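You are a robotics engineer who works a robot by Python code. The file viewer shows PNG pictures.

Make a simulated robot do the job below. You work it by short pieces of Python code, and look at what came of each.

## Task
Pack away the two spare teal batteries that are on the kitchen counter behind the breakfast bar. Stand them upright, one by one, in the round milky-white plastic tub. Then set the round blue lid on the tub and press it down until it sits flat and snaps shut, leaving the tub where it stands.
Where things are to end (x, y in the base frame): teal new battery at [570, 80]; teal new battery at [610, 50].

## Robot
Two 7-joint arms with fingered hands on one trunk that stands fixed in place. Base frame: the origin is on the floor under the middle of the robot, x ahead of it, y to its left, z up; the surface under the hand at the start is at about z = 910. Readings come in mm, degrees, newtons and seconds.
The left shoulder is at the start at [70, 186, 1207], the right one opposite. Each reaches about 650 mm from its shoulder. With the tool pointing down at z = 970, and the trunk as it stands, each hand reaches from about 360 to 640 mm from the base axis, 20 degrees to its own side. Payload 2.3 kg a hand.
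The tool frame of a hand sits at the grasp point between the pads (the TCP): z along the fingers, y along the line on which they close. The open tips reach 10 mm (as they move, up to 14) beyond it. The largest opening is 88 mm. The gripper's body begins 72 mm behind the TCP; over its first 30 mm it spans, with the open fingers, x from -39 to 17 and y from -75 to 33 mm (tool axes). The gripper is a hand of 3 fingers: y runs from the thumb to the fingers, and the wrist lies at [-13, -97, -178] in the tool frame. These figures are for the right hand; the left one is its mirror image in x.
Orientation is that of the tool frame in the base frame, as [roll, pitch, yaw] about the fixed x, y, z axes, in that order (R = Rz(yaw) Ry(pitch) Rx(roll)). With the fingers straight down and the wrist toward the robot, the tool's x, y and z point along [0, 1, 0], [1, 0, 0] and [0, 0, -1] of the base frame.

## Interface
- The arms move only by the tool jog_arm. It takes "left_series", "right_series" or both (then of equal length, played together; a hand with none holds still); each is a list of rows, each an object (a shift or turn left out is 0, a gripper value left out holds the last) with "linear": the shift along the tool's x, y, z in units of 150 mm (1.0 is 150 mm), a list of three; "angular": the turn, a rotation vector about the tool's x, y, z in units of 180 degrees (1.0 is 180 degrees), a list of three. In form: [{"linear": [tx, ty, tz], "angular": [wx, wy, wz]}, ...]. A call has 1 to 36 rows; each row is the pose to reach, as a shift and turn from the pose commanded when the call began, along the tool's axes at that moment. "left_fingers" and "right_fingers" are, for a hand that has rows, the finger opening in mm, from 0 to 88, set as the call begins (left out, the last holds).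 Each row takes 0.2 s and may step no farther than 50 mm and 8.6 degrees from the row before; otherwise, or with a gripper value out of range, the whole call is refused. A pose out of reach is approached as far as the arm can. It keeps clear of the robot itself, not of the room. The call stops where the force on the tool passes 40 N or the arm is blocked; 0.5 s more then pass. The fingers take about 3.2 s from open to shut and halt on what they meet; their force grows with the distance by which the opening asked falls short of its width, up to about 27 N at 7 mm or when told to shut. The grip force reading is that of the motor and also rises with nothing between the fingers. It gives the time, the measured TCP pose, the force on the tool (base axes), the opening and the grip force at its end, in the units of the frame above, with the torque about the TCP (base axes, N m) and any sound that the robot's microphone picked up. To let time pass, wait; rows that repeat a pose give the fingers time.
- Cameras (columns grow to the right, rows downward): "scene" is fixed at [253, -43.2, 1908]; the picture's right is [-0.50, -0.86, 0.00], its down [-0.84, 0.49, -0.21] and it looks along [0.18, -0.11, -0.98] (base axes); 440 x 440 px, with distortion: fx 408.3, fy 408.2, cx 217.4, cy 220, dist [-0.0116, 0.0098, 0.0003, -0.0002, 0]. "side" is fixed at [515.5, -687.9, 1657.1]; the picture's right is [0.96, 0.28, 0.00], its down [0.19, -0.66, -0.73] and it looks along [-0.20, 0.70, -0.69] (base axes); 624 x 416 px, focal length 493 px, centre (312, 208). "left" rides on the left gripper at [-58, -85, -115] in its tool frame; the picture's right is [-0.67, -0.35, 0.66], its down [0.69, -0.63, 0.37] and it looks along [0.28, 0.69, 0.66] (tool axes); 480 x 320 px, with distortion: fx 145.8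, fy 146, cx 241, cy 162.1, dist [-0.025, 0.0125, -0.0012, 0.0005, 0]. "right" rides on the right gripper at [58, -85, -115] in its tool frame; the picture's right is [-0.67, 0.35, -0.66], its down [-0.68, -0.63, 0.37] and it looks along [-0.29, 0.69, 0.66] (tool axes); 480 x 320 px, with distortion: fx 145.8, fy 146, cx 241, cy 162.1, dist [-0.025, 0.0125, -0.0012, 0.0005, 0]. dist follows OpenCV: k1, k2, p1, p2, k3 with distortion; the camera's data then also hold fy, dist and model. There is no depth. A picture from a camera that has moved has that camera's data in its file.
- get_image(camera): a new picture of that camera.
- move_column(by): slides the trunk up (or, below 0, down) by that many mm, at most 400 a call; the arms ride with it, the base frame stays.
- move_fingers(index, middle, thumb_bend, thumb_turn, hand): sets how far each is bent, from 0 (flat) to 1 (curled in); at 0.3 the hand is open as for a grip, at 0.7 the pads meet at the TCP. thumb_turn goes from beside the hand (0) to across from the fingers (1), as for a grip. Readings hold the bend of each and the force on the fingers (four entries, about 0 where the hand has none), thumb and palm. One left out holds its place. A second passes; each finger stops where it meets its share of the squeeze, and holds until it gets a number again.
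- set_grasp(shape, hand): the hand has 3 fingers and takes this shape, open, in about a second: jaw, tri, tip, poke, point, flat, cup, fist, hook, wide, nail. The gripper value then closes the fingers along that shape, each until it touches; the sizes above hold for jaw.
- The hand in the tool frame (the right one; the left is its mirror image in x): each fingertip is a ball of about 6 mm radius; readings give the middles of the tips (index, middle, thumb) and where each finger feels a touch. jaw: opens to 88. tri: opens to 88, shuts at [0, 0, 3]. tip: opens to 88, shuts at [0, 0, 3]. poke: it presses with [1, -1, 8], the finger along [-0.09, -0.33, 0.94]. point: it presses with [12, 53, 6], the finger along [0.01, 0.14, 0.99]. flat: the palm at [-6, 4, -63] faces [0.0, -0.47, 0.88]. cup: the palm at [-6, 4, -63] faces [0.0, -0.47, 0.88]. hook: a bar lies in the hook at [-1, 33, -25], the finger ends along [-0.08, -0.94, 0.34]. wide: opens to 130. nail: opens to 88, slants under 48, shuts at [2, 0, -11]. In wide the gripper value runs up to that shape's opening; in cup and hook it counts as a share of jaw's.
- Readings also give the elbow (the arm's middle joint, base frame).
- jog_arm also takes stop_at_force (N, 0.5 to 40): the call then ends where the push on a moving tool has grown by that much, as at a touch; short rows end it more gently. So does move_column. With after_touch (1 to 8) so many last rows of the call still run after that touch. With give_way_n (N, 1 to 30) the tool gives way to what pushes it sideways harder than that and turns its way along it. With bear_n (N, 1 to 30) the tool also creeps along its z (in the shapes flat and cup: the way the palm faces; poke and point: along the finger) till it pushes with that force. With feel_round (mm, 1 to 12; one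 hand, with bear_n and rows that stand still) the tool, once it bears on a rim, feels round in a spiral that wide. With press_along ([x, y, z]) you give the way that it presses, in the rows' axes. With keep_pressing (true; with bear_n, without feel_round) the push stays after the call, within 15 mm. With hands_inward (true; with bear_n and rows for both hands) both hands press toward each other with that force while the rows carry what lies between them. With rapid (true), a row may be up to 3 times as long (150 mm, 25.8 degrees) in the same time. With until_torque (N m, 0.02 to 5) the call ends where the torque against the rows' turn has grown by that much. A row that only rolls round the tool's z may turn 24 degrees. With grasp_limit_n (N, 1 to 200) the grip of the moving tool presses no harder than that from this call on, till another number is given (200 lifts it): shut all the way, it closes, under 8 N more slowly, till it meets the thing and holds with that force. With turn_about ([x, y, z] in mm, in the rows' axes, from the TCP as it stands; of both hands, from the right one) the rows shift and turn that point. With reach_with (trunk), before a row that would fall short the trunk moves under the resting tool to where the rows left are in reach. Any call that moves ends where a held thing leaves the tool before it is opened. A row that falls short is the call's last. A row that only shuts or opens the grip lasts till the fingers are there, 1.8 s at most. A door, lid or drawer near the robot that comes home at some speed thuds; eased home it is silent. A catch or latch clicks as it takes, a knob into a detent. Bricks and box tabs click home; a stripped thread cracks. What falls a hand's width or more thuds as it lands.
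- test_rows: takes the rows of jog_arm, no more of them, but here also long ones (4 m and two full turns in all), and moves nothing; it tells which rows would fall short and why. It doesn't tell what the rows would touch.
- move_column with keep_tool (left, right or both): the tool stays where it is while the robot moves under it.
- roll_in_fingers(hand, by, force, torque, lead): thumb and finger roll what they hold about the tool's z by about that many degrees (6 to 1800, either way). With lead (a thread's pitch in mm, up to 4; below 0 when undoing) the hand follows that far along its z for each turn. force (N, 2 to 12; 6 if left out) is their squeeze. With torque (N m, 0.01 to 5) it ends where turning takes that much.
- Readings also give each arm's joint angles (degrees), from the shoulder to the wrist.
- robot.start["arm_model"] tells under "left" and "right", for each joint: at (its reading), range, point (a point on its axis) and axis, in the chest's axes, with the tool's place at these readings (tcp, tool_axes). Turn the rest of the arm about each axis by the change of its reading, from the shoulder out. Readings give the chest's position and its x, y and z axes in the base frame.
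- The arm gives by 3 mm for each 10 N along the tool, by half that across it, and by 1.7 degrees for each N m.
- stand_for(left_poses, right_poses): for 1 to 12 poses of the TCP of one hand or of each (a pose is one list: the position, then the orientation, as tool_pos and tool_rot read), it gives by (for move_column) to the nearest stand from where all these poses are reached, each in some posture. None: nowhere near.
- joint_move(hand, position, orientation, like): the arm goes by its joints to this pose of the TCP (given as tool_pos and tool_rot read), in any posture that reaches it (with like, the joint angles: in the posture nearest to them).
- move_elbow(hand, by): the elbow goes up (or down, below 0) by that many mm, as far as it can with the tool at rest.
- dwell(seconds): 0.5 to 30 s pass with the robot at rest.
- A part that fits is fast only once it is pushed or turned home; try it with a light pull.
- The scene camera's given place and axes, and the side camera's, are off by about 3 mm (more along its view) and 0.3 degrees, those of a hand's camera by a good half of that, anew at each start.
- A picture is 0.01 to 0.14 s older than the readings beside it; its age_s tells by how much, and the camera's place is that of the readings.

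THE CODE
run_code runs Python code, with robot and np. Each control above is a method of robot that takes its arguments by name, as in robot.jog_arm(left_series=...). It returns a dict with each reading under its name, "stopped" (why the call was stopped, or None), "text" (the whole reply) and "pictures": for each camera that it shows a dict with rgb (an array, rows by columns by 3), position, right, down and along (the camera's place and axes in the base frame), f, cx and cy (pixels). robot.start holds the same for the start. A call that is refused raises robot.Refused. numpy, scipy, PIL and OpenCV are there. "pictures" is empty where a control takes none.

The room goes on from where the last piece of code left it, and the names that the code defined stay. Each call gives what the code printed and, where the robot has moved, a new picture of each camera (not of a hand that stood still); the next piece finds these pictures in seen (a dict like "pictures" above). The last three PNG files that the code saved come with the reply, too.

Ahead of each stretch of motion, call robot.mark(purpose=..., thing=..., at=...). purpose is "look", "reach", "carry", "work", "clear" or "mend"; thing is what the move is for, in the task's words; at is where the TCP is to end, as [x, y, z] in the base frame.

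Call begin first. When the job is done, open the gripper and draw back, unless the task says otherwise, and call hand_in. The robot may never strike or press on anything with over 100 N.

Request:
begin()

```text
The code runs in /workdir/runs/start0.
clock: 0.0
left_tool_pos: [358.3, 125.5, 1260.5]
left_tool_rot: [180.0, -0.1, 90.1]
left_force: [0.0, 0.4, -0.4]
left_wrist_torque: [-0.01, 0.02, 0.0]
left_grip_width: 87.9
left_grip_force: 0.0
left_shape: jaw
left_bend: [0.3, 0.3, 0.3, 0.97]
left_finger forces: [0.0, 0.0, 0.0, 0.1, 0.1, 0.0]
left_fingertips: [[-5.0, 49.5, 2.0], [9.4, 50.4, 2.5], [0.4, -50.0, 1.0]]
left_joint angles: [170.1, 33.1, 51.7, 105.9, -58.0, -71.8, 55.5]
left_elbow: [119.7, 296.2, 1401.1]
right_tool_pos: [329.5, -192.5, 1182.8]
right_tool_rot: [-179.9, 0.0, 90.2]
right_force: [0.7, 0.9, 0.7]
right_wrist_torque: [0.0, 0.02, 0.05]
right_grip_width: 87.5
right_grip_force: 0.1
right_shape: jaw
right_bend: [0.3, 0.3, 0.3, 0.97]
right_finger forces: [0.0, 0.0, 0.0, 0.1, 0.0, 0.0]
right_fingertips: [[5.1, 49.0, 2.6], [-8.4, 49.7, 3.3], [-0.4, -50.0, 1.4]]
right_joint angles: [170.1, 59.9, 48.2, 131.9, -76.6, -74.7, 62.5]
right_elbow: [106.7, -374.4, 1334.1]
trunk travel left (down, up): [-765.0, 75.0]
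chest position: [2.9, -1.3, 1207.7]
chest axes: [[1.0, 0.0004, -0.0029], [-0.0004, 1.0, 0.0008], [0.0029, -0.0008, 1.0]]
at 0 s; pictures: scene, right, left, side
```

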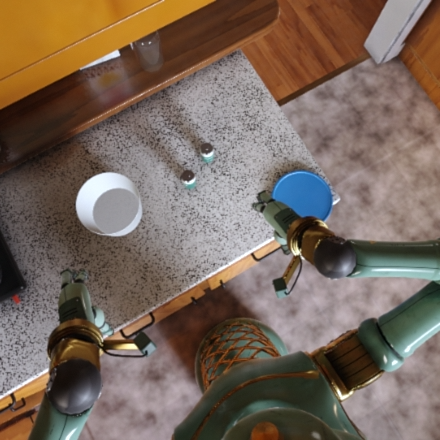

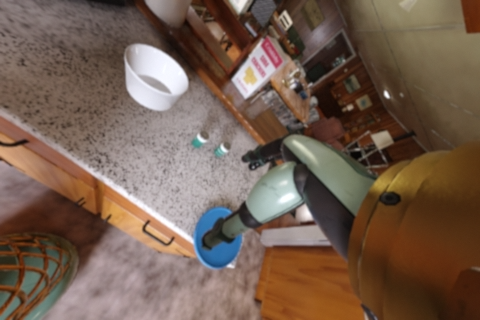

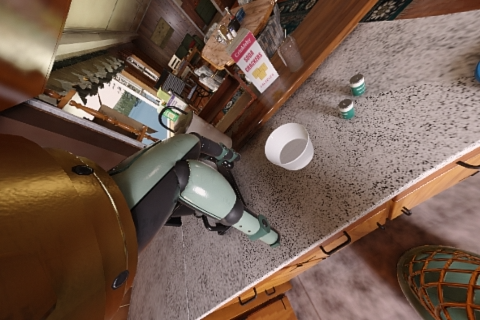

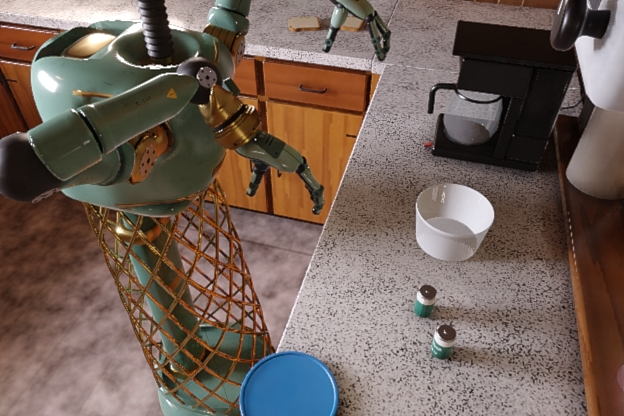

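```python
import cv2, json
from PIL import Image
S=robot.start
print(S.keys())
P=S['pictures']
for k,v in P.items():
    print(k,{a:(b if a!='rgb' else b.shape) for a,b in v.items()})
print(json.dumps(S['arm_model'],default=str))
def crop(p,box,s,name):
    im=Image.fromarray(p['rgb']).crop(box); im=im.resize((im.width*s,im.height*s),Image.BICUBIC); im.save(name)
crop(P['scene'],(60,120,360,260),5,'a.png')
crop(P['side'],(390,170,520,380),6,'b.png')
crop(P['side'],(220,320,360,416),8,'c.png')
```

```text
dict_keys(['stopped', 'text', 'clock', 'left_tool_pos', 'left_tool_rot', 'left_force', 'left_wrist_torque', 'left_grip_width', 'left_grip_force', 'left_shape', 'left_bend', 'left_finger forces', 'left_fingertips', 'left_joint angles', 'left_elbow', 'right_tool_pos', 'right_tool_rot', 'right_force', 'right_wrist_torque', 'right_grip_width', 'right_grip_force', 'right_shape', 'right_bend', 'right_finger forces', 'right_fingertips', 'right_joint angles', 'right_elbow', 'trunk travel left (down, up)', 'chest position', 'chest axes', 'pictures', 'arm_model'])
scene {'position': array([ 253. ,  -43.2, 1908. ]), 'right': array([-0.5037, -0.8639,  0.    ]), 'down': array([-0.8445,  0.4925, -0.2104]), 'along': array([ 0.1817, -0.106 , -0.9776]), 'f': 408.3, 'cx': 217.4, 'cy': 220.0, 'fy': 408.2, 'dist': array([-0.0116,  0.0098,  0.0003, -0.0002,  0.    ]), 'model': 'radial', 'age_s': 0.021, 'rgb': (440, 440, 3)}
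right {'position': array([ 246.3, -134.1, 1296.6]), 'right': array([ 0.3506, -0.6711,  0.6532]), 'down': array([-0.6289, -0.6855, -0.3668]), 'along': array([ 0.6939, -0.2822, -0.6624]), 'f': 145.8, 'cx': 241.0, 'cy': 162.1, 'fy': 146.0, 'dist': array([-0.025 ,  0.0125, -0.0012,  0.0005,  0.    ]), 'model': 'radial', 'age_s': 0.027, 'rgb': (320, 480, 3)}
left {'position': array([ 272.8,   67.5, 1376.3]), 'right': array([-0.3483, -0.6702, -0.6555]), 'down': array([-0.63  ,  0.6851, -0.3657]), 'along': array([ 0.6941,  0.2857, -0.6608]), 'f': 145.8, 'cx': 241.0, 'cy': 162.1, 'fy': 146.0, 'dist': array([-0.025 ,  0.0125, -0.0012,  0.0005,  0.    ]), 'model': 'radial', 'age_s': 0.036, 'rgb': (320, 480, 3)}
side {'position': array([ 515.5, -687.9, 1657.1]), 'right': array([0.9609, 0.277 , 0.    ]), 'down': array([ 0.1902, -0.6598, -0.7269]), 'along': array([-0.2013,  0.6985, -0.6867]), 'f': 493.3, 'cx': 312.0, 'cy': 208.0, 'age_s': 0.043, 'rgb': (416, 624, 3)}
{"left": {"at": [170.07, 33.07, 51.73, 105.94, -57.99, -71.81, 55.51], "range": [[-66.0, 170.0], [-23.0, 147.0], [-147.0, 147.0], [2.0, 144.0], [-164.0, 164.0], [-115.0, 115.0], [-172.0, 172.0]], "point": [[66.5, 133.1, -0.2], [66.5, 186.9, -0.2], [76.2, 224.4, 56.4], [114.7, 296.7, 195.9], [164.0, 251.8, 221.5], [252.7, 139.4, 232.8], [286.0, 139.4, 189.1]], "axis": [[0.0, -1.0, 0.0008], [-0.9855, 0.0001, 0.1696], [-0.1422, -0.5462, -0.8255], [0.7164, 0.5187, -0.4666], [-0.6178, 0.7824, -0.0786], [-0.6547, -0.5671, -0.4997], [-0.6067, -0.0001, 0.795]], "slides": [false, false, false, false, false, false, false], "tcp": [350.7, 126.7, 55.6], "tool_axes": [[-0.0009, 1.0, -0.0006], [1.0, 0.0009, 0.0061], [0.0061, -0.0006, -1.0]]}, "right": {"at": [170.08, 59.93, 48.24, 131.87, -76.64, -74.72, 62.5], "range": [[-66.0, 170.0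], [-23.0, 147.0], [-147.0, 147.0], [2.0, 144.0], [-164.0, 164.0], [-115.0, 115.0], [-172.0, 172.0]], "point": [[66.5, -131.3, 0.0], [66.5, -185.0, 0.1], [72.3, -244.4, 34.0], [103.5, -374.3, 125.2], [151.5, -325.5, 145.8], [225.2, -202.6, 154.3], [258.5, -202.6, 110.5]], "axis": [[0.0, -1.0, 0.0008], [0.9855, -0.0001, -0.1695], [0.0849, -0.865, 0.4945], [-0.6375, 0.3342, 0.6942], [0.5135, 0.856, 0.0594], [0.7061, -0.4609, 0.5376], [0.6057, -0.0002, -0.7957]], "slides": [false, false, false, false, false, false, false], "tcp": [323.0, -190.0, -23.1], "tool_axes": [[-0.0007, 1.0, -0.0008], [1.0, 0.0007, 0.0048], [0.0048, -0.0008, -1.0]]}}
at 0 s; pictures: a.png, b.png, c.png
```

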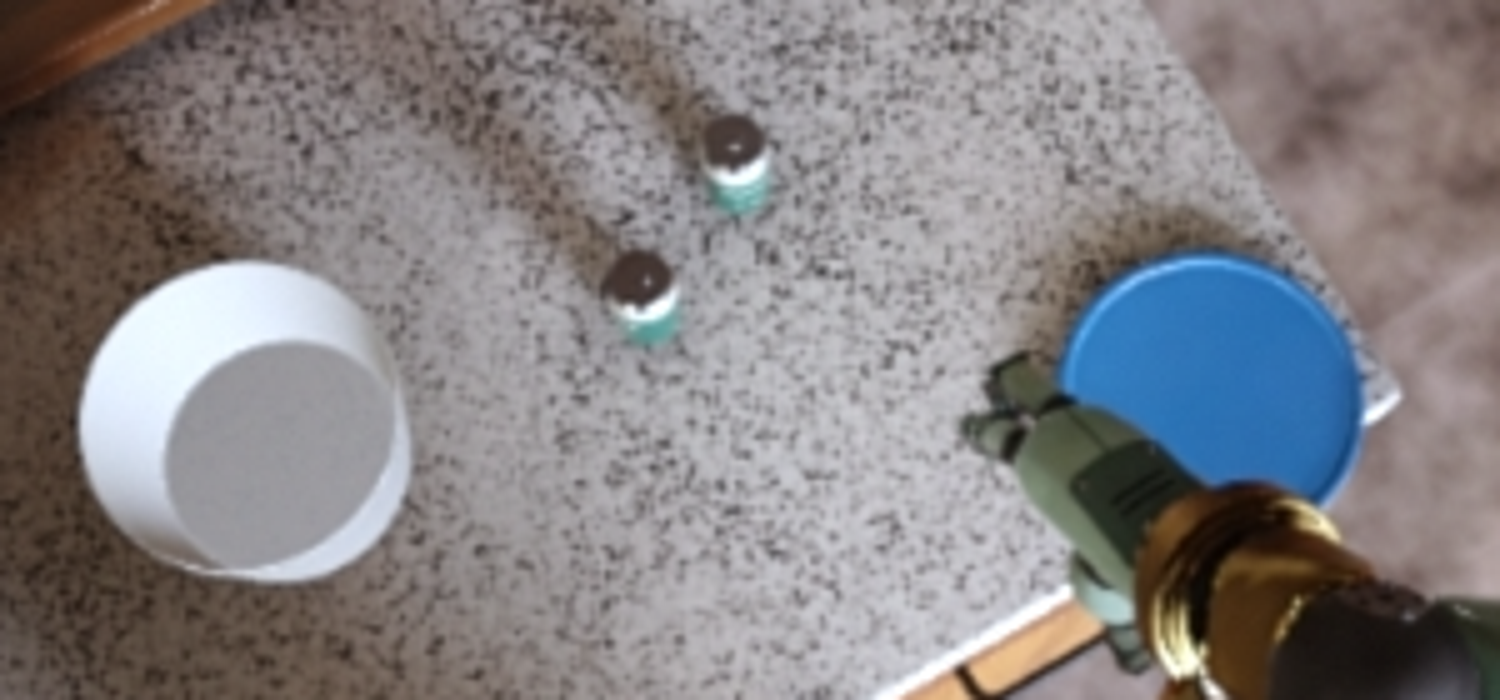

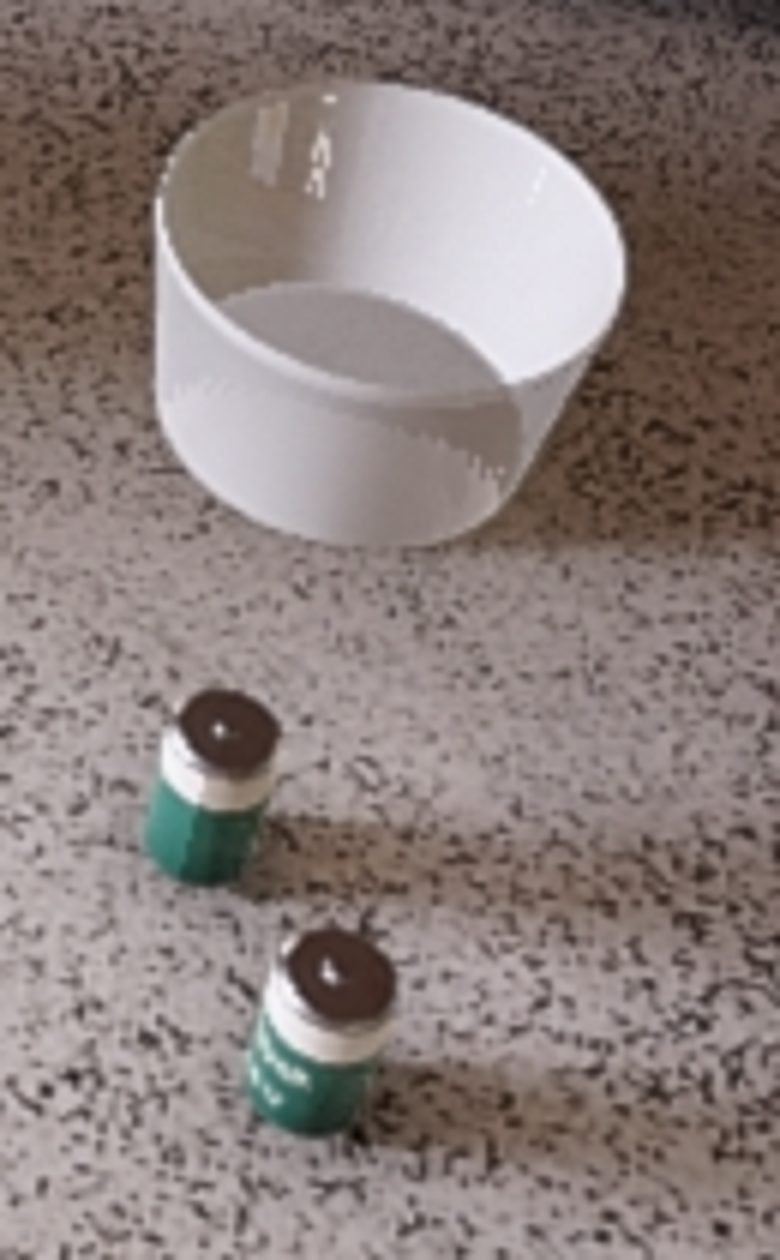

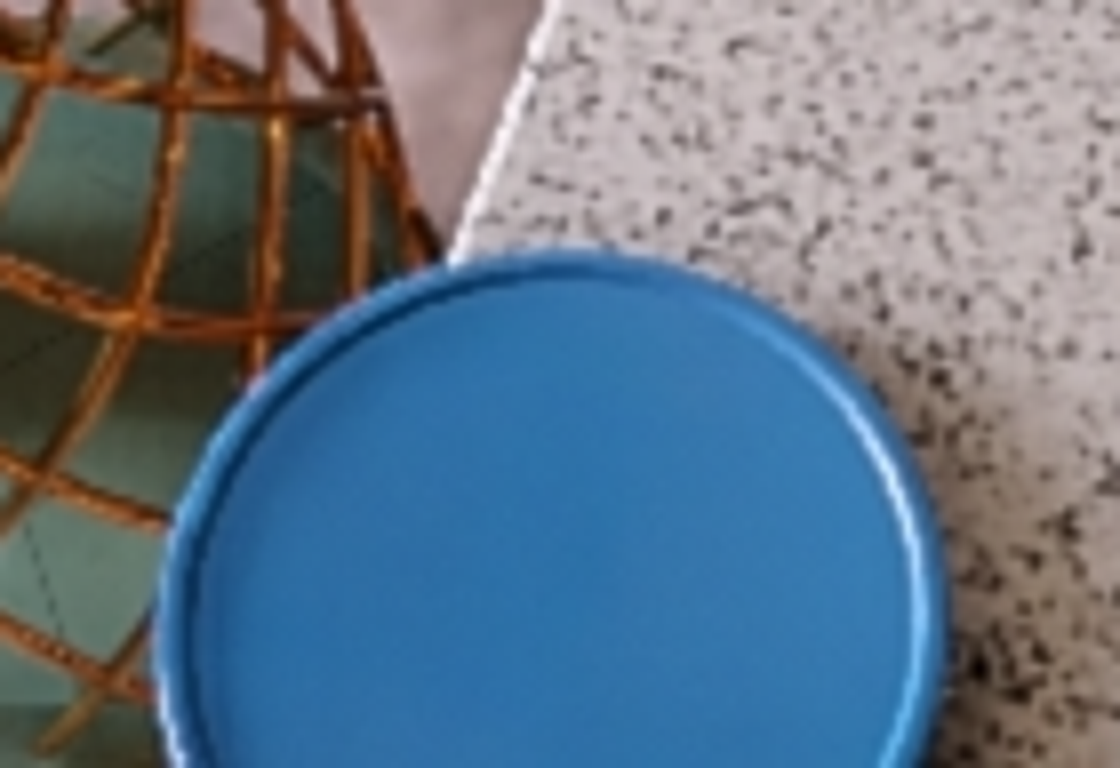

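```python
from scipy.spatial.transform import Rotation as Ro
from scipy.optimize import least_squares
np.set_printoptions(precision=2,suppress=True,linewidth=160)
def KD(p):
    return np.array([[p['f'],0,p['cx']],[0,p.get('fy',p['f']),p['cy']],[0,0,1.]]), np.array(p.get('dist',np.zeros(5)),float)
def CR(p): return np.array([p['right'],p['down'],p['along']])
def ray(p,uv):
    K,D=KD(p); n=cv2.undistortPoints(np.array(uv,float).reshape(-1,1,2),K,D).reshape(-1,2)
    d=np.c_[n,np.ones(len(n))]@CR(p); return d/np.linalg.norm(d,axis=1)[:,None]
def onz(p,uv,z):
    d=ray(p,uv); o=np.array(p['position']); return (o+d*((z-o[2])/d[:,2])[:,None]).squeeze()
def proj(p,X):
    K,D=KD(p); c=(np.array(X,float).reshape(-1,3)-p['position'])@CR(p).T
    return cv2.projectPoints(c,np.zeros(3),np.zeros(3),K,D)[0].reshape(-1,2)
def tri(obs):
    A=np.zeros((3,3));b=np.zeros(3)
    for p,uv in obs:
        d=ray(p,uv)[0];M=np.eye(3)-np.outer(d,d);A+=M;b+=M@p['position']
    X=np.linalg.solve(A,b)
    return X,[proj(p,X)[0]-np.array(uv) for p,uv in obs]
def un(uv,box,s): return (np.array(uv,float)+.5)/s-.5+np.array(box[:2])
ua=lambda uv:un(uv,(60,120),5); ub=lambda uv:un(uv,(390,170),6); uc=lambda uv:un(uv,(220,320),8)
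print('bat1',tri([(P['scene'],ua((637,278))),(P['side'],ub((229,728)))]))
print('bat2',tri([(P['scene'],ua((734,142))),(P['side'],ub((341,974)))]))
print('edge',onz(P['scene'],ua([(880,693),(1065,592),(1370,412),(1397,392),(1140,0)]),910))
print('edge side',onz(P['side'],uc([(460,260),(555,0)]),910))
crop(P['right'],(110,30,270,280),5,'a.png')
crop(P['left'],(250,60,390,180),7,'b.png')
```

```text
bat1 (array([ 560.97, -136.53,  972.37]), [array([-0.61, -0.64]), array([-1.24,  0.2 ])])
bat2 (array([ 597.91, -211.13,  973.84]), [array([-0.77, -0.85]), array([-1.77,  0.26])])
edge [[ 333.27 -141.69  910.  ]
 [ 330.2  -246.57  910.  ]
 [ 330.81 -428.55  910.  ]
 [ 332.63 -446.21  910.  ]
 [ 579.6  -448.55  910.  ]]
edge side [[ 337.81 -283.85  910.  ]
 [ 337.12 -217.1   910.  ]]
at 0 s; pictures: a.png, b.png
```

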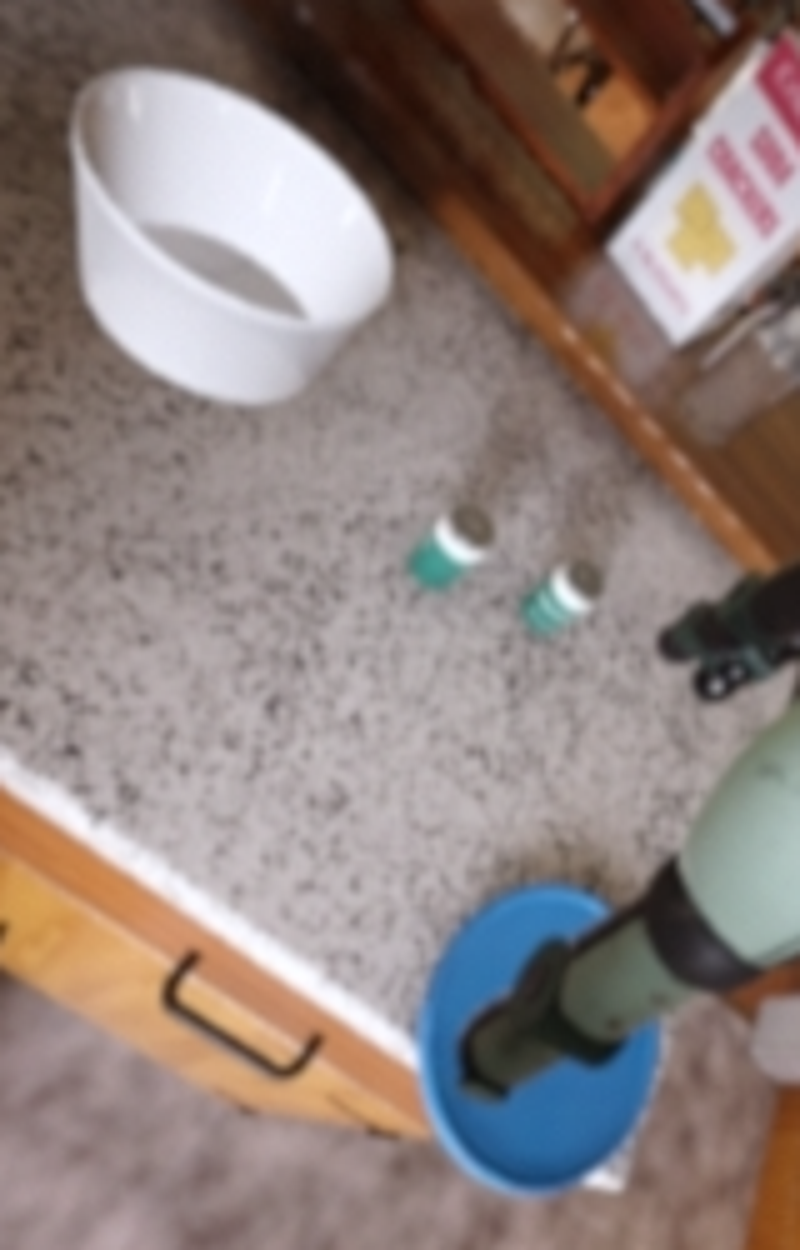

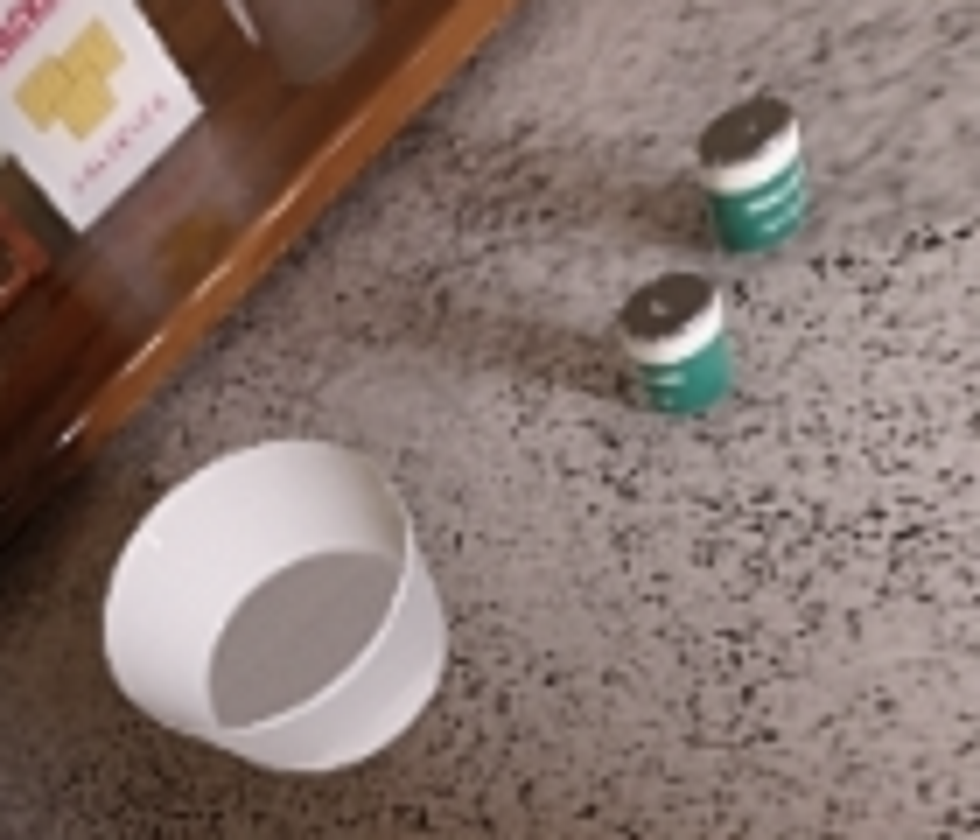

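```python
ur=lambda uv:un(uv,(110,30),5); ul=lambda uv:un(uv,(250,60),7)
print('bat1',tri([(P['scene'],ua((637,278))),(P['side'],ub((229,728))),(P['right'],ur((472,524))),(P['left'],ul((667,307)))]))
print('bat2',tri([(P['scene'],ua((734,142))),(P['side'],ub((341,974))),(P['right'],ur((583,579))),(P['left'],ul((748,131)))]))
def fitc(obs,x0):
    def r(x):
        return np.concatenate([np.linalg.norm(onz(p,uv,x[2])[:,:2]-x[:2],axis=1)-x[3] for p,uv in obs])
    s=least_squares(r,x0); return s.x,s.fun
def fitz(p,uv,z):
    X=onz(p,uv,z)[:,:2]
    s=least_squares(lambda x:np.linalg.norm(X-x[:2],axis=1)-x[2],[*X.mean(0),70]); return s.x,s.fun.std()
rim=[(P['scene'],ua([(250,260),(170,283),(100,360),(80,430),(100,505),(170,565),(300,271),(360,320)])),
 (P['side'],ub([(350,81),(240,104),(180,150),(157,210),(470,105),(570,168),(626,265),(595,345)])),
 (P['right'],ur([(130,68),(85,90),(71,130),(220,88),(320,157),(393,262),(370,312)])),
 (P['left'],ul([(290,438),(200,470),(125,555),(104,630),(140,705),(360,455),(405,510)]))]
print('rim',fitc(rim,[590,65,990,75]))
for p,uv in rim: print(fitz(p,uv,990))
base=[(P['side'],ub([(160,410),(200,480),(280,528),(380,547),(460,533),(500,500)])),
(P['right'],ur([(100,325),(170,383),(250,404),(290,393)])),(P['left'],ul([(445,660),(400,738),(320,772),(270,764)])),(P['scene'],ua([(410,470),(380,540),(320,577),(280,584)]))]
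print('base',fitc(base,[590,65,910,60]))
lid=[(P['scene'],ua([(1062,370),(1100,295),(1200,250),(1290,277),(1350,345),(1365,420),(1340,490)])),
 (P['side'],uc([(570,247),(400,280),(250,395),(170,530),(153,640),(170,750),(750,295),(880,420),(947,600),(925,745)])),
 (P['right'],ur([(550,884),(470,922),(425,1010),(423,1090),(460,1160),(530,1194),(600,1168),(655,1080)]))]
print('lid',fitc(lid,[390,-350,920,75]))
for p,uv in lid: print(fitz(p,uv,920))
```

```text
bat1 (array([ 562.35, -131.  ,  966.56]), [array([-2.71,  0.75]), array([-0.61, -0.05]), array([1.43, 1.07]), array([ 0.84, -0.18])])
bat2 (array([ 600.01, -205.59,  966.08]), [array([-3.07,  0.74]), array([-1.03,  0.37]), array([1.59, 0.97]), array([0.71, 0.  ])])
rim (array([587.82,  62.51, 997.2 ,  73.55]), array([ 2.88, -2.38, -8.  , -6.89, -5.01, -1.24,  3.65,  2.73, -1.3 , -2.71, -1.92,  0.5 , -1.32, -1.4 ,  1.56,  2.79,  5.39,  4.4 ,  5.37,  3.23, -4.61,
       -2.67, -3.61,  0.93,  3.23,  3.53,  5.13,  2.4 , -2.14, -2.53]))
(array([587.31,  57.56,  74.18]), np.float64(1.5354818804471644))
(array([589.64,  68.01,  74.85]), np.float64(0.6692313053289176))
(array([592.52,  70.94,  75.98]), np.float64(1.5176109738794048))
(array([596.91,  64.87,  75.64]), np.float64(0.6008548701014176))
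base (array([586.81,  62.61, 913.57,  64.25]), array([-2.78, -0.13,  0.58,  1.53,  2.21,  0.14,  3.21,  1.75, -2.44, -7.05, -4.48, -1.36, -0.6 , -1.54,  5.97,  5.24,  0.94, -1.19]))
lid (array([ 379.01, -354.74,  913.27,   78.8 ]), array([-9.24, -5.47,  1.77,  4.23,  5.68,  6.05,  4.43,  1.93,  0.88, -1.83, -2.42, -3.47, -4.41,  1.96,  0.38,  0.86, -0.33,  2.58,  2.75,  2.99,  2.8 ,
       -0.72, -3.54, -5.05, -2.79]))
(array([ 375.9 , -360.33,   76.78]), np.float64(0.6559320742455529))
(array([ 381.21, -354.55,   76.65]), np.float64(0.5144787908208578))
(array([ 377.8 , -347.09,   77.05]), np.float64(0.8522572672651305))
at 0 s; pictures: none, as the robot has not moved
```

```python
def rect(p,z,x0,x1,y0,y1,s=1.0):
    xs=np.arange(x1,x0,-1/s); ys=np.arange(y1,y0,-1/s)
    X,Y=np.meshgrid(xs,ys,indexing='ij')
    pts=np.c_[X.ravel(),Y.ravel(),np.full(X.size,z)]
    uv=fproj(p,pts).reshape(*X.shape,2).astype(np.float32)
    return cv2.remap(p['rgb'],uv[...,0],uv[...,1],cv2.INTER_CUBIC)
def fproj(p,X):
    K,D=KD(p); c=(np.array(X,float).reshape(-1,3)-p['position'])@CR(p).T
    z=np.maximum(c[:,2],1e-3); x=c[:,0]/z;y=c[:,1]/z;r2=x*x+y*y
    k=1+D[0]*r2+D[1]*r2**2+D[4]*r2**3
    xd=x*k+2*D[2]*x*y+D[3]*(r2+2*x*x); yd=y*k+D[2]*(r2+2*y*y)+2*D[3]*x*y
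    return np.clip(np.c_[K[0,0]*xd+K[0,2],K[1,1]*yd+K[1,2]],-1e4,1e4)
ims=[rect(P[k],910,280,780,-480,250) for k in ['scene','side','right','left']]
Image.fromarray(np.vstack([np.hstack(ims[:2]),np.hstack(ims[2:])])).save('a.png')
crop(P['side'],(190,80,340,230),7,'b.png')
crop(P['side'],(300,0,410,70),8,'c.png')
def RR(r,h): return Ro.from_euler('xyz',r[h+'_tool_rot'],degrees=True).as_matrix()
def tips(r,h): return np.array(r[h+'_tool_pos'])+np.array(r[h+'_fingertips'])@RR(r,h).T
print((fproj(P['side'],tips(S,'right'))+.5-[190,80])*7)
print((fproj(P['side'],tips(S,'left'))+.5-[300,0])*8)
print((fproj(P['scene'],tips(S,'right'))+.5-[60,120])*5)
print((fproj(P['right'],tips(S,'right'))+.5-[110,30])*5)
```

```text
[[891.9  852.06]
 [877.35 898.87]
 [427.12 776.44]]
[[652.74 455.93]
 [668.15 429.38]
 [217.53 384.22]]
[[ 956.2   437.84]
 [ 986.33  418.69]
 [1113.71  660.69]]
[[ 680.92  647.2 ]
 [ 714.56  682.57]
 [ 508.12 1048.45]]
at 0 s; pictures: a.png, b.png, c.png
```

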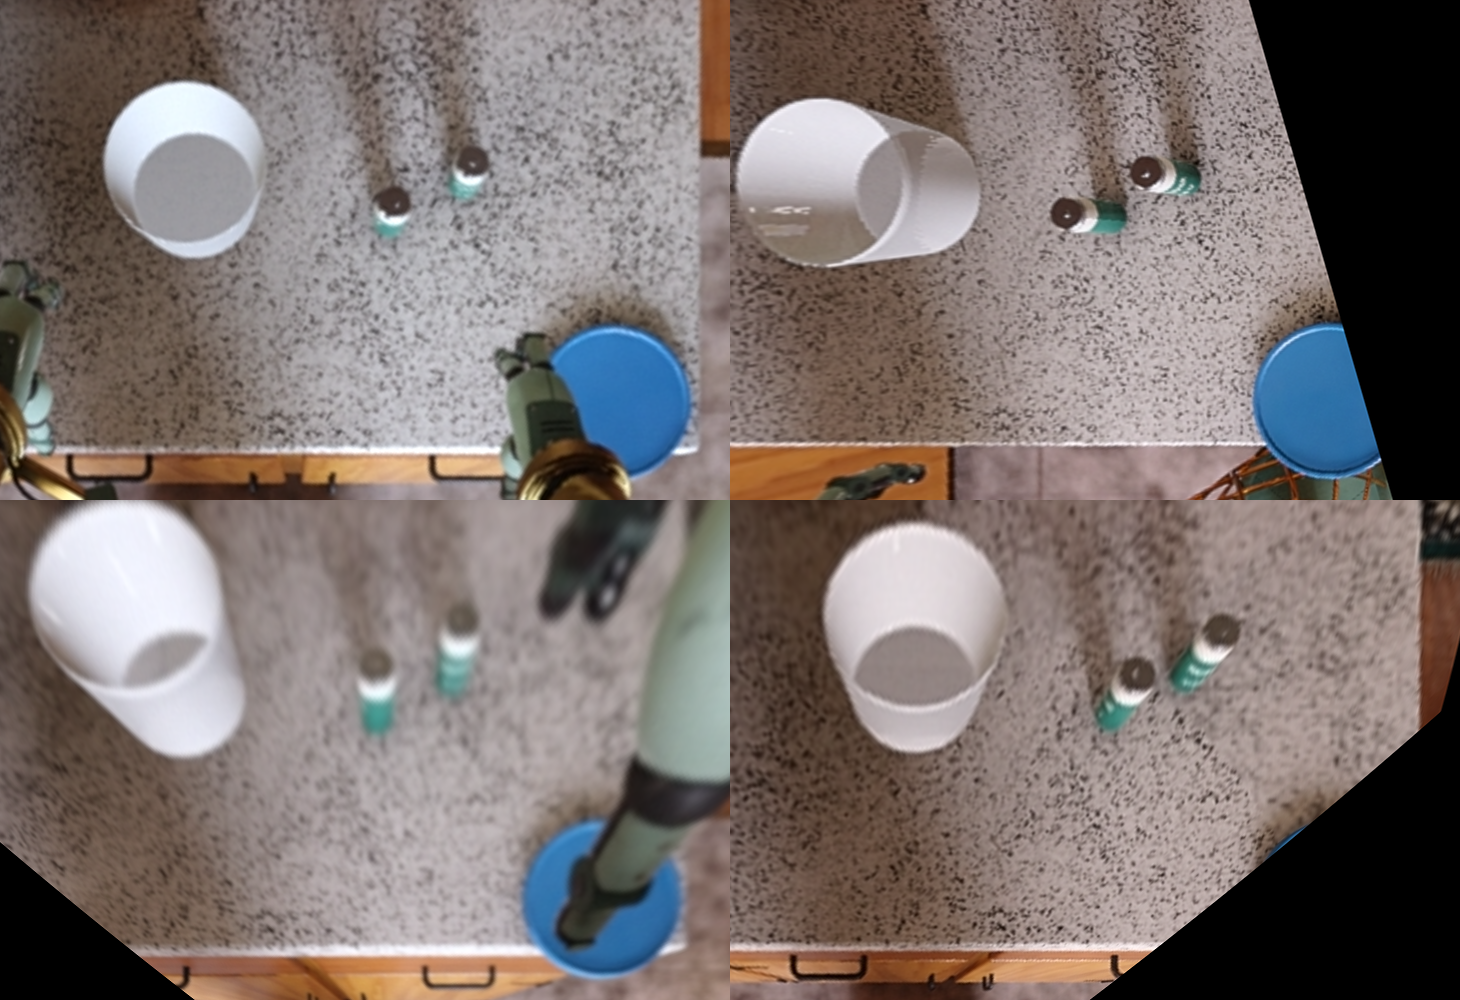

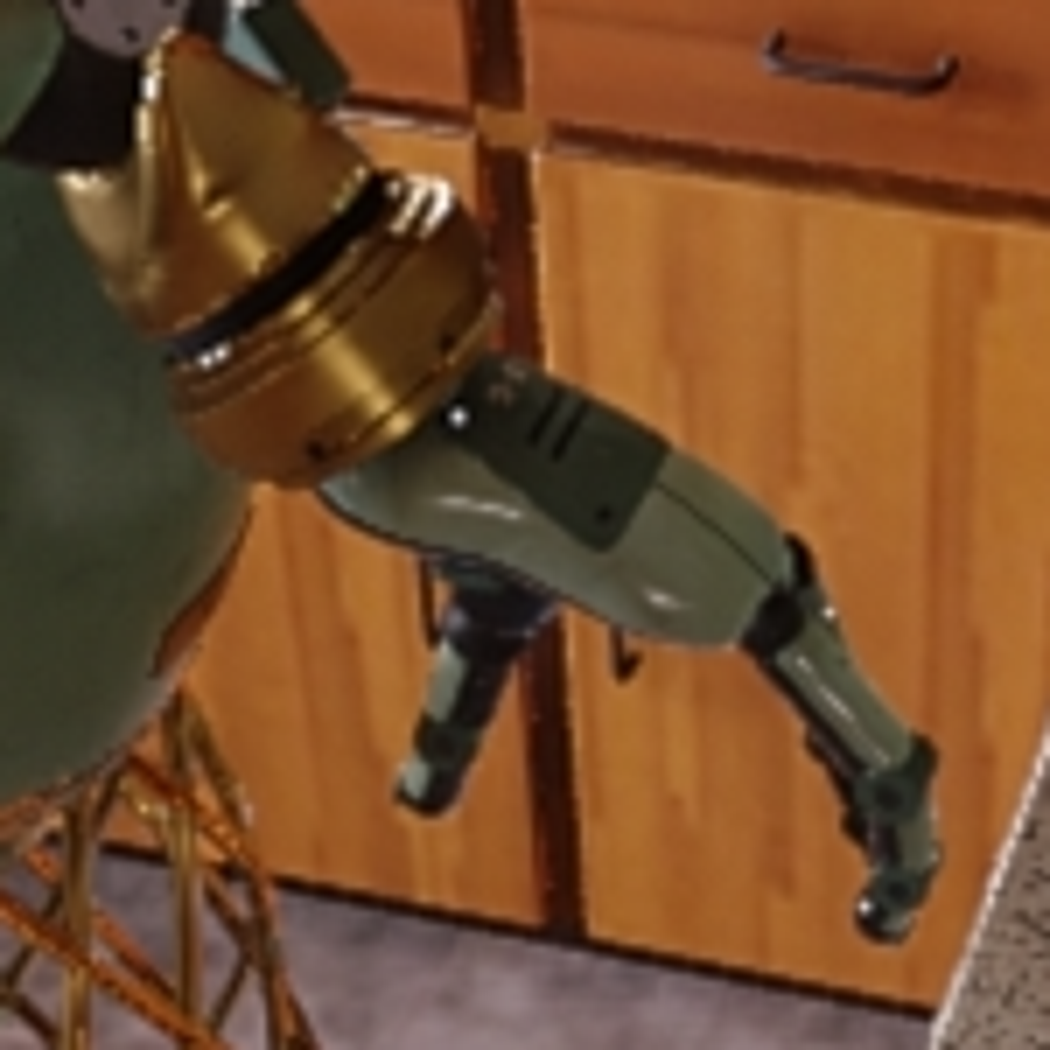

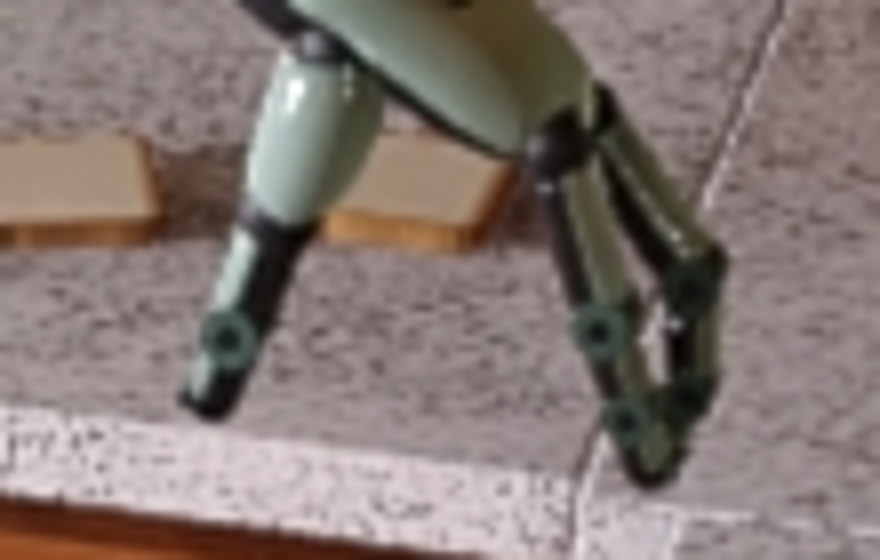

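```python
X0,X1,Y0,Y1=340,780,-440,230
def bp(im,s1=1.6,s2=6):
    g=cv2.cvtColor(im,cv2.COLOR_RGB2GRAY).astype(np.float32); g=np.log(g+20)
    return cv2.GaussianBlur(g,(0,0),s1)-cv2.GaussianBlur(g,(0,0),s2)
CAL={k:np.zeros(6) for k in ['scene','side','right','left']}; ZC=910.
def cor(p,k,c=None):
    c=CAL[k] if c is None else c
    R=CR(p); q=dict(p); q['position']=np.array(p['position'])+c[:3]@R
    R2=Ro.from_rotvec(np.radians(c[3:])).as_matrix()@R
    q['right'],q['down'],q['along']=R2; return q
def match(pa,ka,pb,kb,h=20,sr=18,step=25,thr=0.6):
    qa,qb=cor(pa,ka),cor(pb,kb)
    A=bp(rect(qa,ZC,X0,X1,Y0,Y1));B=bp(rect(qb,ZC,X0,X1,Y0,Y1));o=[]
    for i in range(h+sr,A.shape[0]-h-sr,step):
        for j in range(h+sr,A.shape[1]-h-sr,step):
            t=A[i-h:i+h+1,j-h:j+h+1]
            if t.std()<0.01: continue
            m=cv2.matchTemplate(B[i-h-sr:i+h+sr+1,j-h-sr:j+h+sr+1],t,cv2.TM_CCOEFF_NORMED)
            a,b=np.unravel_index(m.argmax(),m.shape)
            if m.max()<thr or min(a,b)==0 or max(a,b)==2*sr: continue
            da=.5*(m[a-1,b]-m[a+1,b])/(m[a-1,b]-2*m[a,b]+m[a+1,b]);db=.5*(m[a,b-1]-m[a,b+1])/(m[a,b-1]-2*m[a,b]+m[a,b+1])
            o.append([X1-i,Y1-j,ZC,X1-(i+a+da-sr),Y1-(j+b+db-sr),ZC])
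    o=np.array(o)
    if len(o)<4: return None
    d=o[:,3:5]-o[:,:2]; k=np.linalg.norm(d-np.median(d,0),axis=1)<6; o=o[k]
    print(ka,kb,len(o),np.median(d,0))
    return (pa,ka,fproj(qa,o[:,:3]),pb,kb,fproj(qb,o[:,3:]))
MS=[match(P[a],a,P[b],b) for a,b in [('scene','side'),('scene','right'),('scene','left'),('side','right'),('side','left')]]
KN=[] # known 3D points: (pic,key,uv,X,sigma_px)
def bundle():
    global ZC
    ks=list(CAL)
    def r(x):
        c={k:x[6*i:6*i+6] for i,k in enumerate(ks)};z=x[-1];o=[]
        for m in MS:
            if m is None: continue
            pa,ka,ua_,pb,kb,ub_=m
            o.append((onz(cor(pa,ka,c[ka]),ua_,z)-onz(cor(pb,kb,c[kb]),ub_,z))[:,:2].ravel()/1.0)
        for p,k,uv,X,s in KN: o.append((fproj(cor(p,k,c[k]),X)-uv).ravel()/s)
        o=np.concatenate(o); o=o/(1+o*o/2)**.25
        pr=[c[k]/(np.array([3,3,5,.3,.3,.3])*(1 if k in('scene','side') else .55)) for k in ks]
        return np.concatenate([o,*pr,[(z-ZP[0])/ZP[1]]])
    s=least_squares(r,np.r_[np.concatenate([CAL[k] for k in ks]),ZC],diff_step=None,x_scale=1.0,jac='3-point')
    for i,k in enumerate(ks): CAL[k]=s.x[6*i:6*i+6]
    ZC=s.x[-1]; cov=np.linalg.inv(s.jac.T@s.jac)
    print(CAL,ZC,'sd z',cov[-1,-1]**.5,'med res',np.median(abs(s.fun)))
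ZP=(910,4)
bundle()
Q={k:cor(P[k],k) for k in P}
def sw(obs): return [(Q[[k for k in P if P[k] is p][0]],uv) for p,uv in obs]
print('rim',fitc(sw(rim),[590,65,990,75]));print('base',fitc(sw(base),[590,65,910,60]));print('lid',fitc(sw(lid),[390,-350,920,75]))
print('bat1',tri([(Q['scene'],ua((637,278))),(Q['side'],ub((229,728))),(Q['right'],ur((472,524))),(Q['left'],ul((667,307)))]))
print('bat2',tri([(Q['scene'],ua((734,142))),(Q['side'],ub((341,974))),(Q['right'],ur((583,579))),(Q['left'],ul((748,131)))]))
print((fproj(Q['side'],tips(S,'right'))+.5-[190,80])*7)
print((fproj(Q['side'],tips(S,'left'))+.5-[300,0])*8)
print((fproj(Q['scene'],tips(S,'right'))+.5-[60,120])*5)
print((fproj(Q['right'],tips(S,'right'))+.5-[110,30])*5)
```

```text
scene side 207 [3.56 6.23]
scene right 189 [ 1.37 11.24]
scene left 254 [5.38 9.01]
side right 142 [-2.2   5.35]
side left 180 [1.49 3.04]
{'scene': array([-0.62,  3.25,  1.22, -0.11,  0.52,  0.12]), 'side': array([-0.47, -2.53,  0.23,  0.  , -0.06,  0.02]), 'right': array([ 1.49, -0.48,  0.55,  0.08, -0.14, -0.02]), 'left': array([ 1.04,  0.15,  2.  ,  0.11, -0.13,  0.05])} 909.963540830299 sd z 2.186389657166432 med res 0.12523440129355765
rim (array([588.7 ,  65.43, 996.12,  74.14]), array([ 1.18, -0.39, -2.31, -0.28,  0.69,  1.44, -0.19, -3.61,  0.83, -1.06, -1.1 ,  0.36,  0.55, -0.48,  0.95,  0.97,  1.44, -0.49,  0.48,  1.65, -2.61,
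        2.09,  0.15,  1.12,  0.79, -1.17,  0.07, -1.37, -0.1 ,  0.42]))
base (array([587.51,  65.59, 909.78,  62.07]), array([-1.53, -0.94, -1.27, -0.21,  1.51,  0.71,  0.4 ,  0.92,  0.21, -1.69,  0.13,  1.12, -0.18, -2.14,  0.38,  1.37,  0.44,  0.78]))
lid (array([ 380.27, -350.84,  917.39,   77.32]), array([-1.28, -0.33,  1.36, -0.36, -1.1 , -0.54, -0.16,  0.41,  0.35, -0.85, -0.12, -0.34, -0.61,  0.  , -1.24,  0.29,  0.18,  0.21, -0.51,  0.67,  1.93,
        0.36, -0.18, -0.18,  2.05]))
bat1 (array([ 563.17, -128.28,  967.09]), [array([0.16, 0.31]), array([-0.18,  0.14]), array([0.06, 0.1 ]), array([-0.5, -0.1])])
bat2 (array([ 600.69, -202.7 ,  966.69]), [array([-0.15,  0.38]), array([-0.65,  0.37]), array([0.35, 0.08]), array([-0.59,  0.09])])
[[890.52 864.41]
 [875.98 911.39]
 [425.51 788.35]]
[[651.1  467.5 ]
 [666.5  440.82]
 [215.81 395.2 ]]
[[ 976.95  433.17]
 [1007.2   414.05]
 [1134.73  656.77]]
[[ 673.29  648.08]
 [ 707.18  683.49]
 [ 496.54 1052.2 ]]
at 0 s; pictures: none, as the robot has not moved
```

```python
def ontoolx(p,r,h,uv,x):
    R=RR(r,h);o=(p['position']-np.array(r[h+'_tool_pos']))@R;d=ray(p,uv)[0]@R
    return o+d*(x-o[0])/d[0]
for n,uv,x in [('iMCP',(555,145),-8),('iPIP',(598,328),-19),('iDIP',(625,420),-14),('mMCP',(598,105),25),('mPIP',(693,285),11),('mDIP',(688,398),5),('tb',(320,50),-15),('tm',(275,228),-8),('tIP',(227,338),-8)]:
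    print(n,ontoolx(Q['side'],S,'left',un(uv,(300,0),8),x))
R0=np.array([[0,1,0],[1,0,0],[0,0,-1.]]).T
def rot(ax,a): return Ro.from_euler(ax,a,degrees=True).as_matrix()
def ori(psi,al,th): return rot('z',psi)@R0@rot('x',-al)@rot('y',th)
W=np.array([-13,-97.5,-177.5]); SH=np.array([69.4,-186.3,1207.7])
def eul(R): return Ro.from_matrix(R).as_euler('xyz',degrees=True)
for T in [(609,50,952),(569,80,952)]:
  for al,th in [(22,0),(18,-15),(15,-28),(12,-35),(12,0),(8,-20),(0,-35),(0,-47)]:
    best=min((np.linalg.norm((np.array(T)+ori(ps,al,th)@W-SH)[:2]),ps) for ps in range(-40,90))
    w=np.array(T)+ori(best[1],al,th)@W
    sf=robot.stand_for(right_poses=[[*T,*eul(ori(best[1],al,th))]])
    print(T,al,th,np.array(best),w,sf.get('text'))
```

```text
iMCP [ -8.    23.39 -66.99]
iPIP [-19.    37.38 -34.2 ]
iDIP [-14.    44.23 -12.33]
mMCP [ 25.    26.52 -62.89]
mPIP [ 11.    52.52 -32.47]
mDIP [ 5.   54.82 -9.94]
tb [-15.   -25.53 -83.85]
tm [ -8.   -35.47 -42.39]
tIP [ -8.   -45.47 -16.54]
(609, 50, 952) 22 0 [431.64  19.  ] [ 464.89  -13.37 1080.05] by: None
(609, 50, 952) 18 -15 [438.58  36.  ] [ 470.66   -9.25 1088.13] by: None
(609, 50, 952) 15 -28 [434.98  51.  ] [ 467.37  -10.72 1084.04] by: None
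(609, 50, 952) 12 -35 [432.62  59.  ] [ 465.37  -12.04 1081.24] by: None
(609, 50, 952) 12 0 [456.16  18.  ] [ 487.22   -3.24 1105.35] by: None
(609, 50, 952) 8 -20 [459.29  46.  ] [ 490.49   -2.91 1108.01] by: None
(609, 50, 952) 0 -35 [455.6  67. ] [ 486.99   -4.13 1104.86] by: None
(609, 50, 952) 0 -47 [433.72  75.  ] [ 466.94  -12.87 1082.56] by: None
(569, 80, 952) 22 0 [408.71  23.  ] [ 429.66    6.73 1080.05] by: -100.0
(569, 80, 952) 18 -15 [415.64  41.  ] [ 436.35    8.92 1088.13] by: -100.0
(569, 80, 952) 15 -28 [412.04  56.  ] [ 433.2     7.16 1084.04] by: -100.0
(569, 80, 952) 12 -35 [409.69  64.  ] [ 431.33    5.68 1081.24] by: -100.0
(569, 80, 952) 12 0 [433.24  22.  ] [ 451.23   18.4  1105.35] by: None
(569, 80, 952) 8 -20 [436.36  50.  ] [ 454.47   18.95 1108.01] by: None
(569, 80, 952) 0 -35 [432.66  71.  ] [ 451.06   17.49 1104.86] by: None
(569, 80, 952) 0 -47 [410.79  79.  ] [ 431.67    7.37 1082.56] by: -100.0
at 0 s; pictures: scene, side
```

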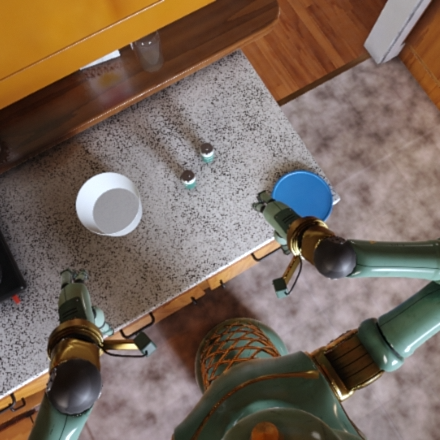

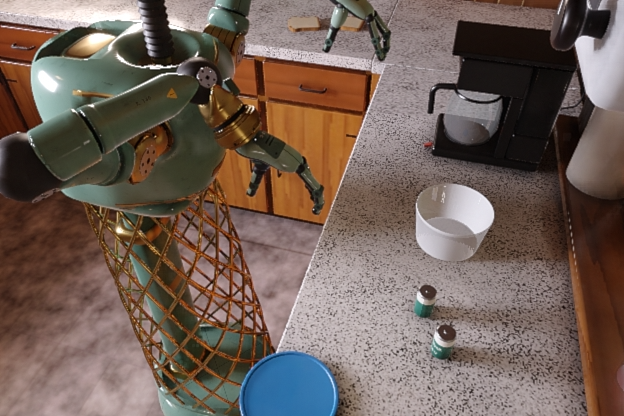

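```python
def rows_from(p0,Ra,poses):
    return [{'linear':list(((np.array(p)-p0)@Ra)/150),'angular':list(Ro.from_matrix(Ra.T@R).as_rotvec()/np.pi)} for p,R in poses]
CMD={h:(np.array(S[h+'_tool_pos']),RR(S,h)) for h in ['left','right']}
def interp(p0,Ra,p1,Rb,n):
    rv=Ro.from_matrix(Ra.T@Rb).as_rotvec()
    return [(p0+(np.array(p1)-p0)*t,Ra@Ro.from_rotvec(rv*t).as_matrix()) for t in np.arange(1,n+1)/n]
for al in [16,19,22,25,28]:
    R=ori(19,al,0);T=np.array([609,50,1070.])
    r=robot.test_rows(right_series=rows_from(*CMD['right'],interp(*CMD['right'],T,R,10)))
    print(al,np.linalg.norm(T+R@W-SH),r['text'])
    print(robot.stand_for(right_poses=[[*T,*eul(R)]])['text'])
AM=S['arm_model']
def fk(h,q):
    m=AM[h];R=np.eye(3);t=np.zeros(3);pts=[]
    for i in range(7):
        p=np.array(m['point'][i]);a=np.array(m['axis'][i]);pts.append(R@p+t)
        Ri=Ro.from_rotvec(a/np.linalg.norm(a)*np.radians(q[i]-m['at'][i])).as_matrix()
        t=R@(p-Ri@p)+t;R=R@Ri
    return R@np.array(m['tcp'])+t,R@np.array(m['tool_axes']).T,np.array(pts)
for e in [2,10,20,30,40]:
    q=list(AM['right']['at']);q[3]=e;_,_,pp=fk('right',q);print(e,np.linalg.norm(pp[5]-pp[1]))
```

```text
16 445.8822427042232 right hand would fall short: row 10 (row 10: the arm is stretched; short by 4.0 mm and 0.0 degrees; no clear posture reaches the last pose from here; it does with the tool turned by [10.0, -28.0, 0.0] degrees about the base axes; with reach_with the robot looks for a place from which the rows are in reach)
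right fingertips at the last pose, as now bent (base frame): [[652.0, 71.0, 1082.0], [658.0, 58.0, 1081.0], [564.0, 35.0, 1055.0]]
by: None
19 438.53907369435296 every row is in reach
right fingertips at the last pose, as now bent (base frame): [[652.0, 71.0, 1084.0], [657.0, 58.0, 1084.0], [564.0, 36.0, 1053.0]]
by: None
22 431.7493497828731 every row is in reach
right fingertips at the last pose, as now bent (base frame): [[651.0, 70.0, 1087.0], [657.0, 58.0, 1086.0], [565.0, 36.0, 1050.0]]
by: None
25 425.5585931579553 every row is in reach
right fingertips at the last pose, as now bent (base frame): [[650.0, 70.0, 1089.0], [656.0, 57.0, 1089.0], [566.0, 36.0, 1048.0]]
by: None
28 420.01060920830844 every row is in reach
right fingertips at the last pose, as now bent (base frame): [[649.0, 70.0, 1092.0], [655.0, 57.0, 1091.0], [568.0, 37.0, 1046.0]]
by: 0.0
2 440.6918705161282
10 442.29308499580316
20 441.26920801263094
30 436.89228809829785
40 429.19579744882196
at 0 s; pictures: scene, side
```

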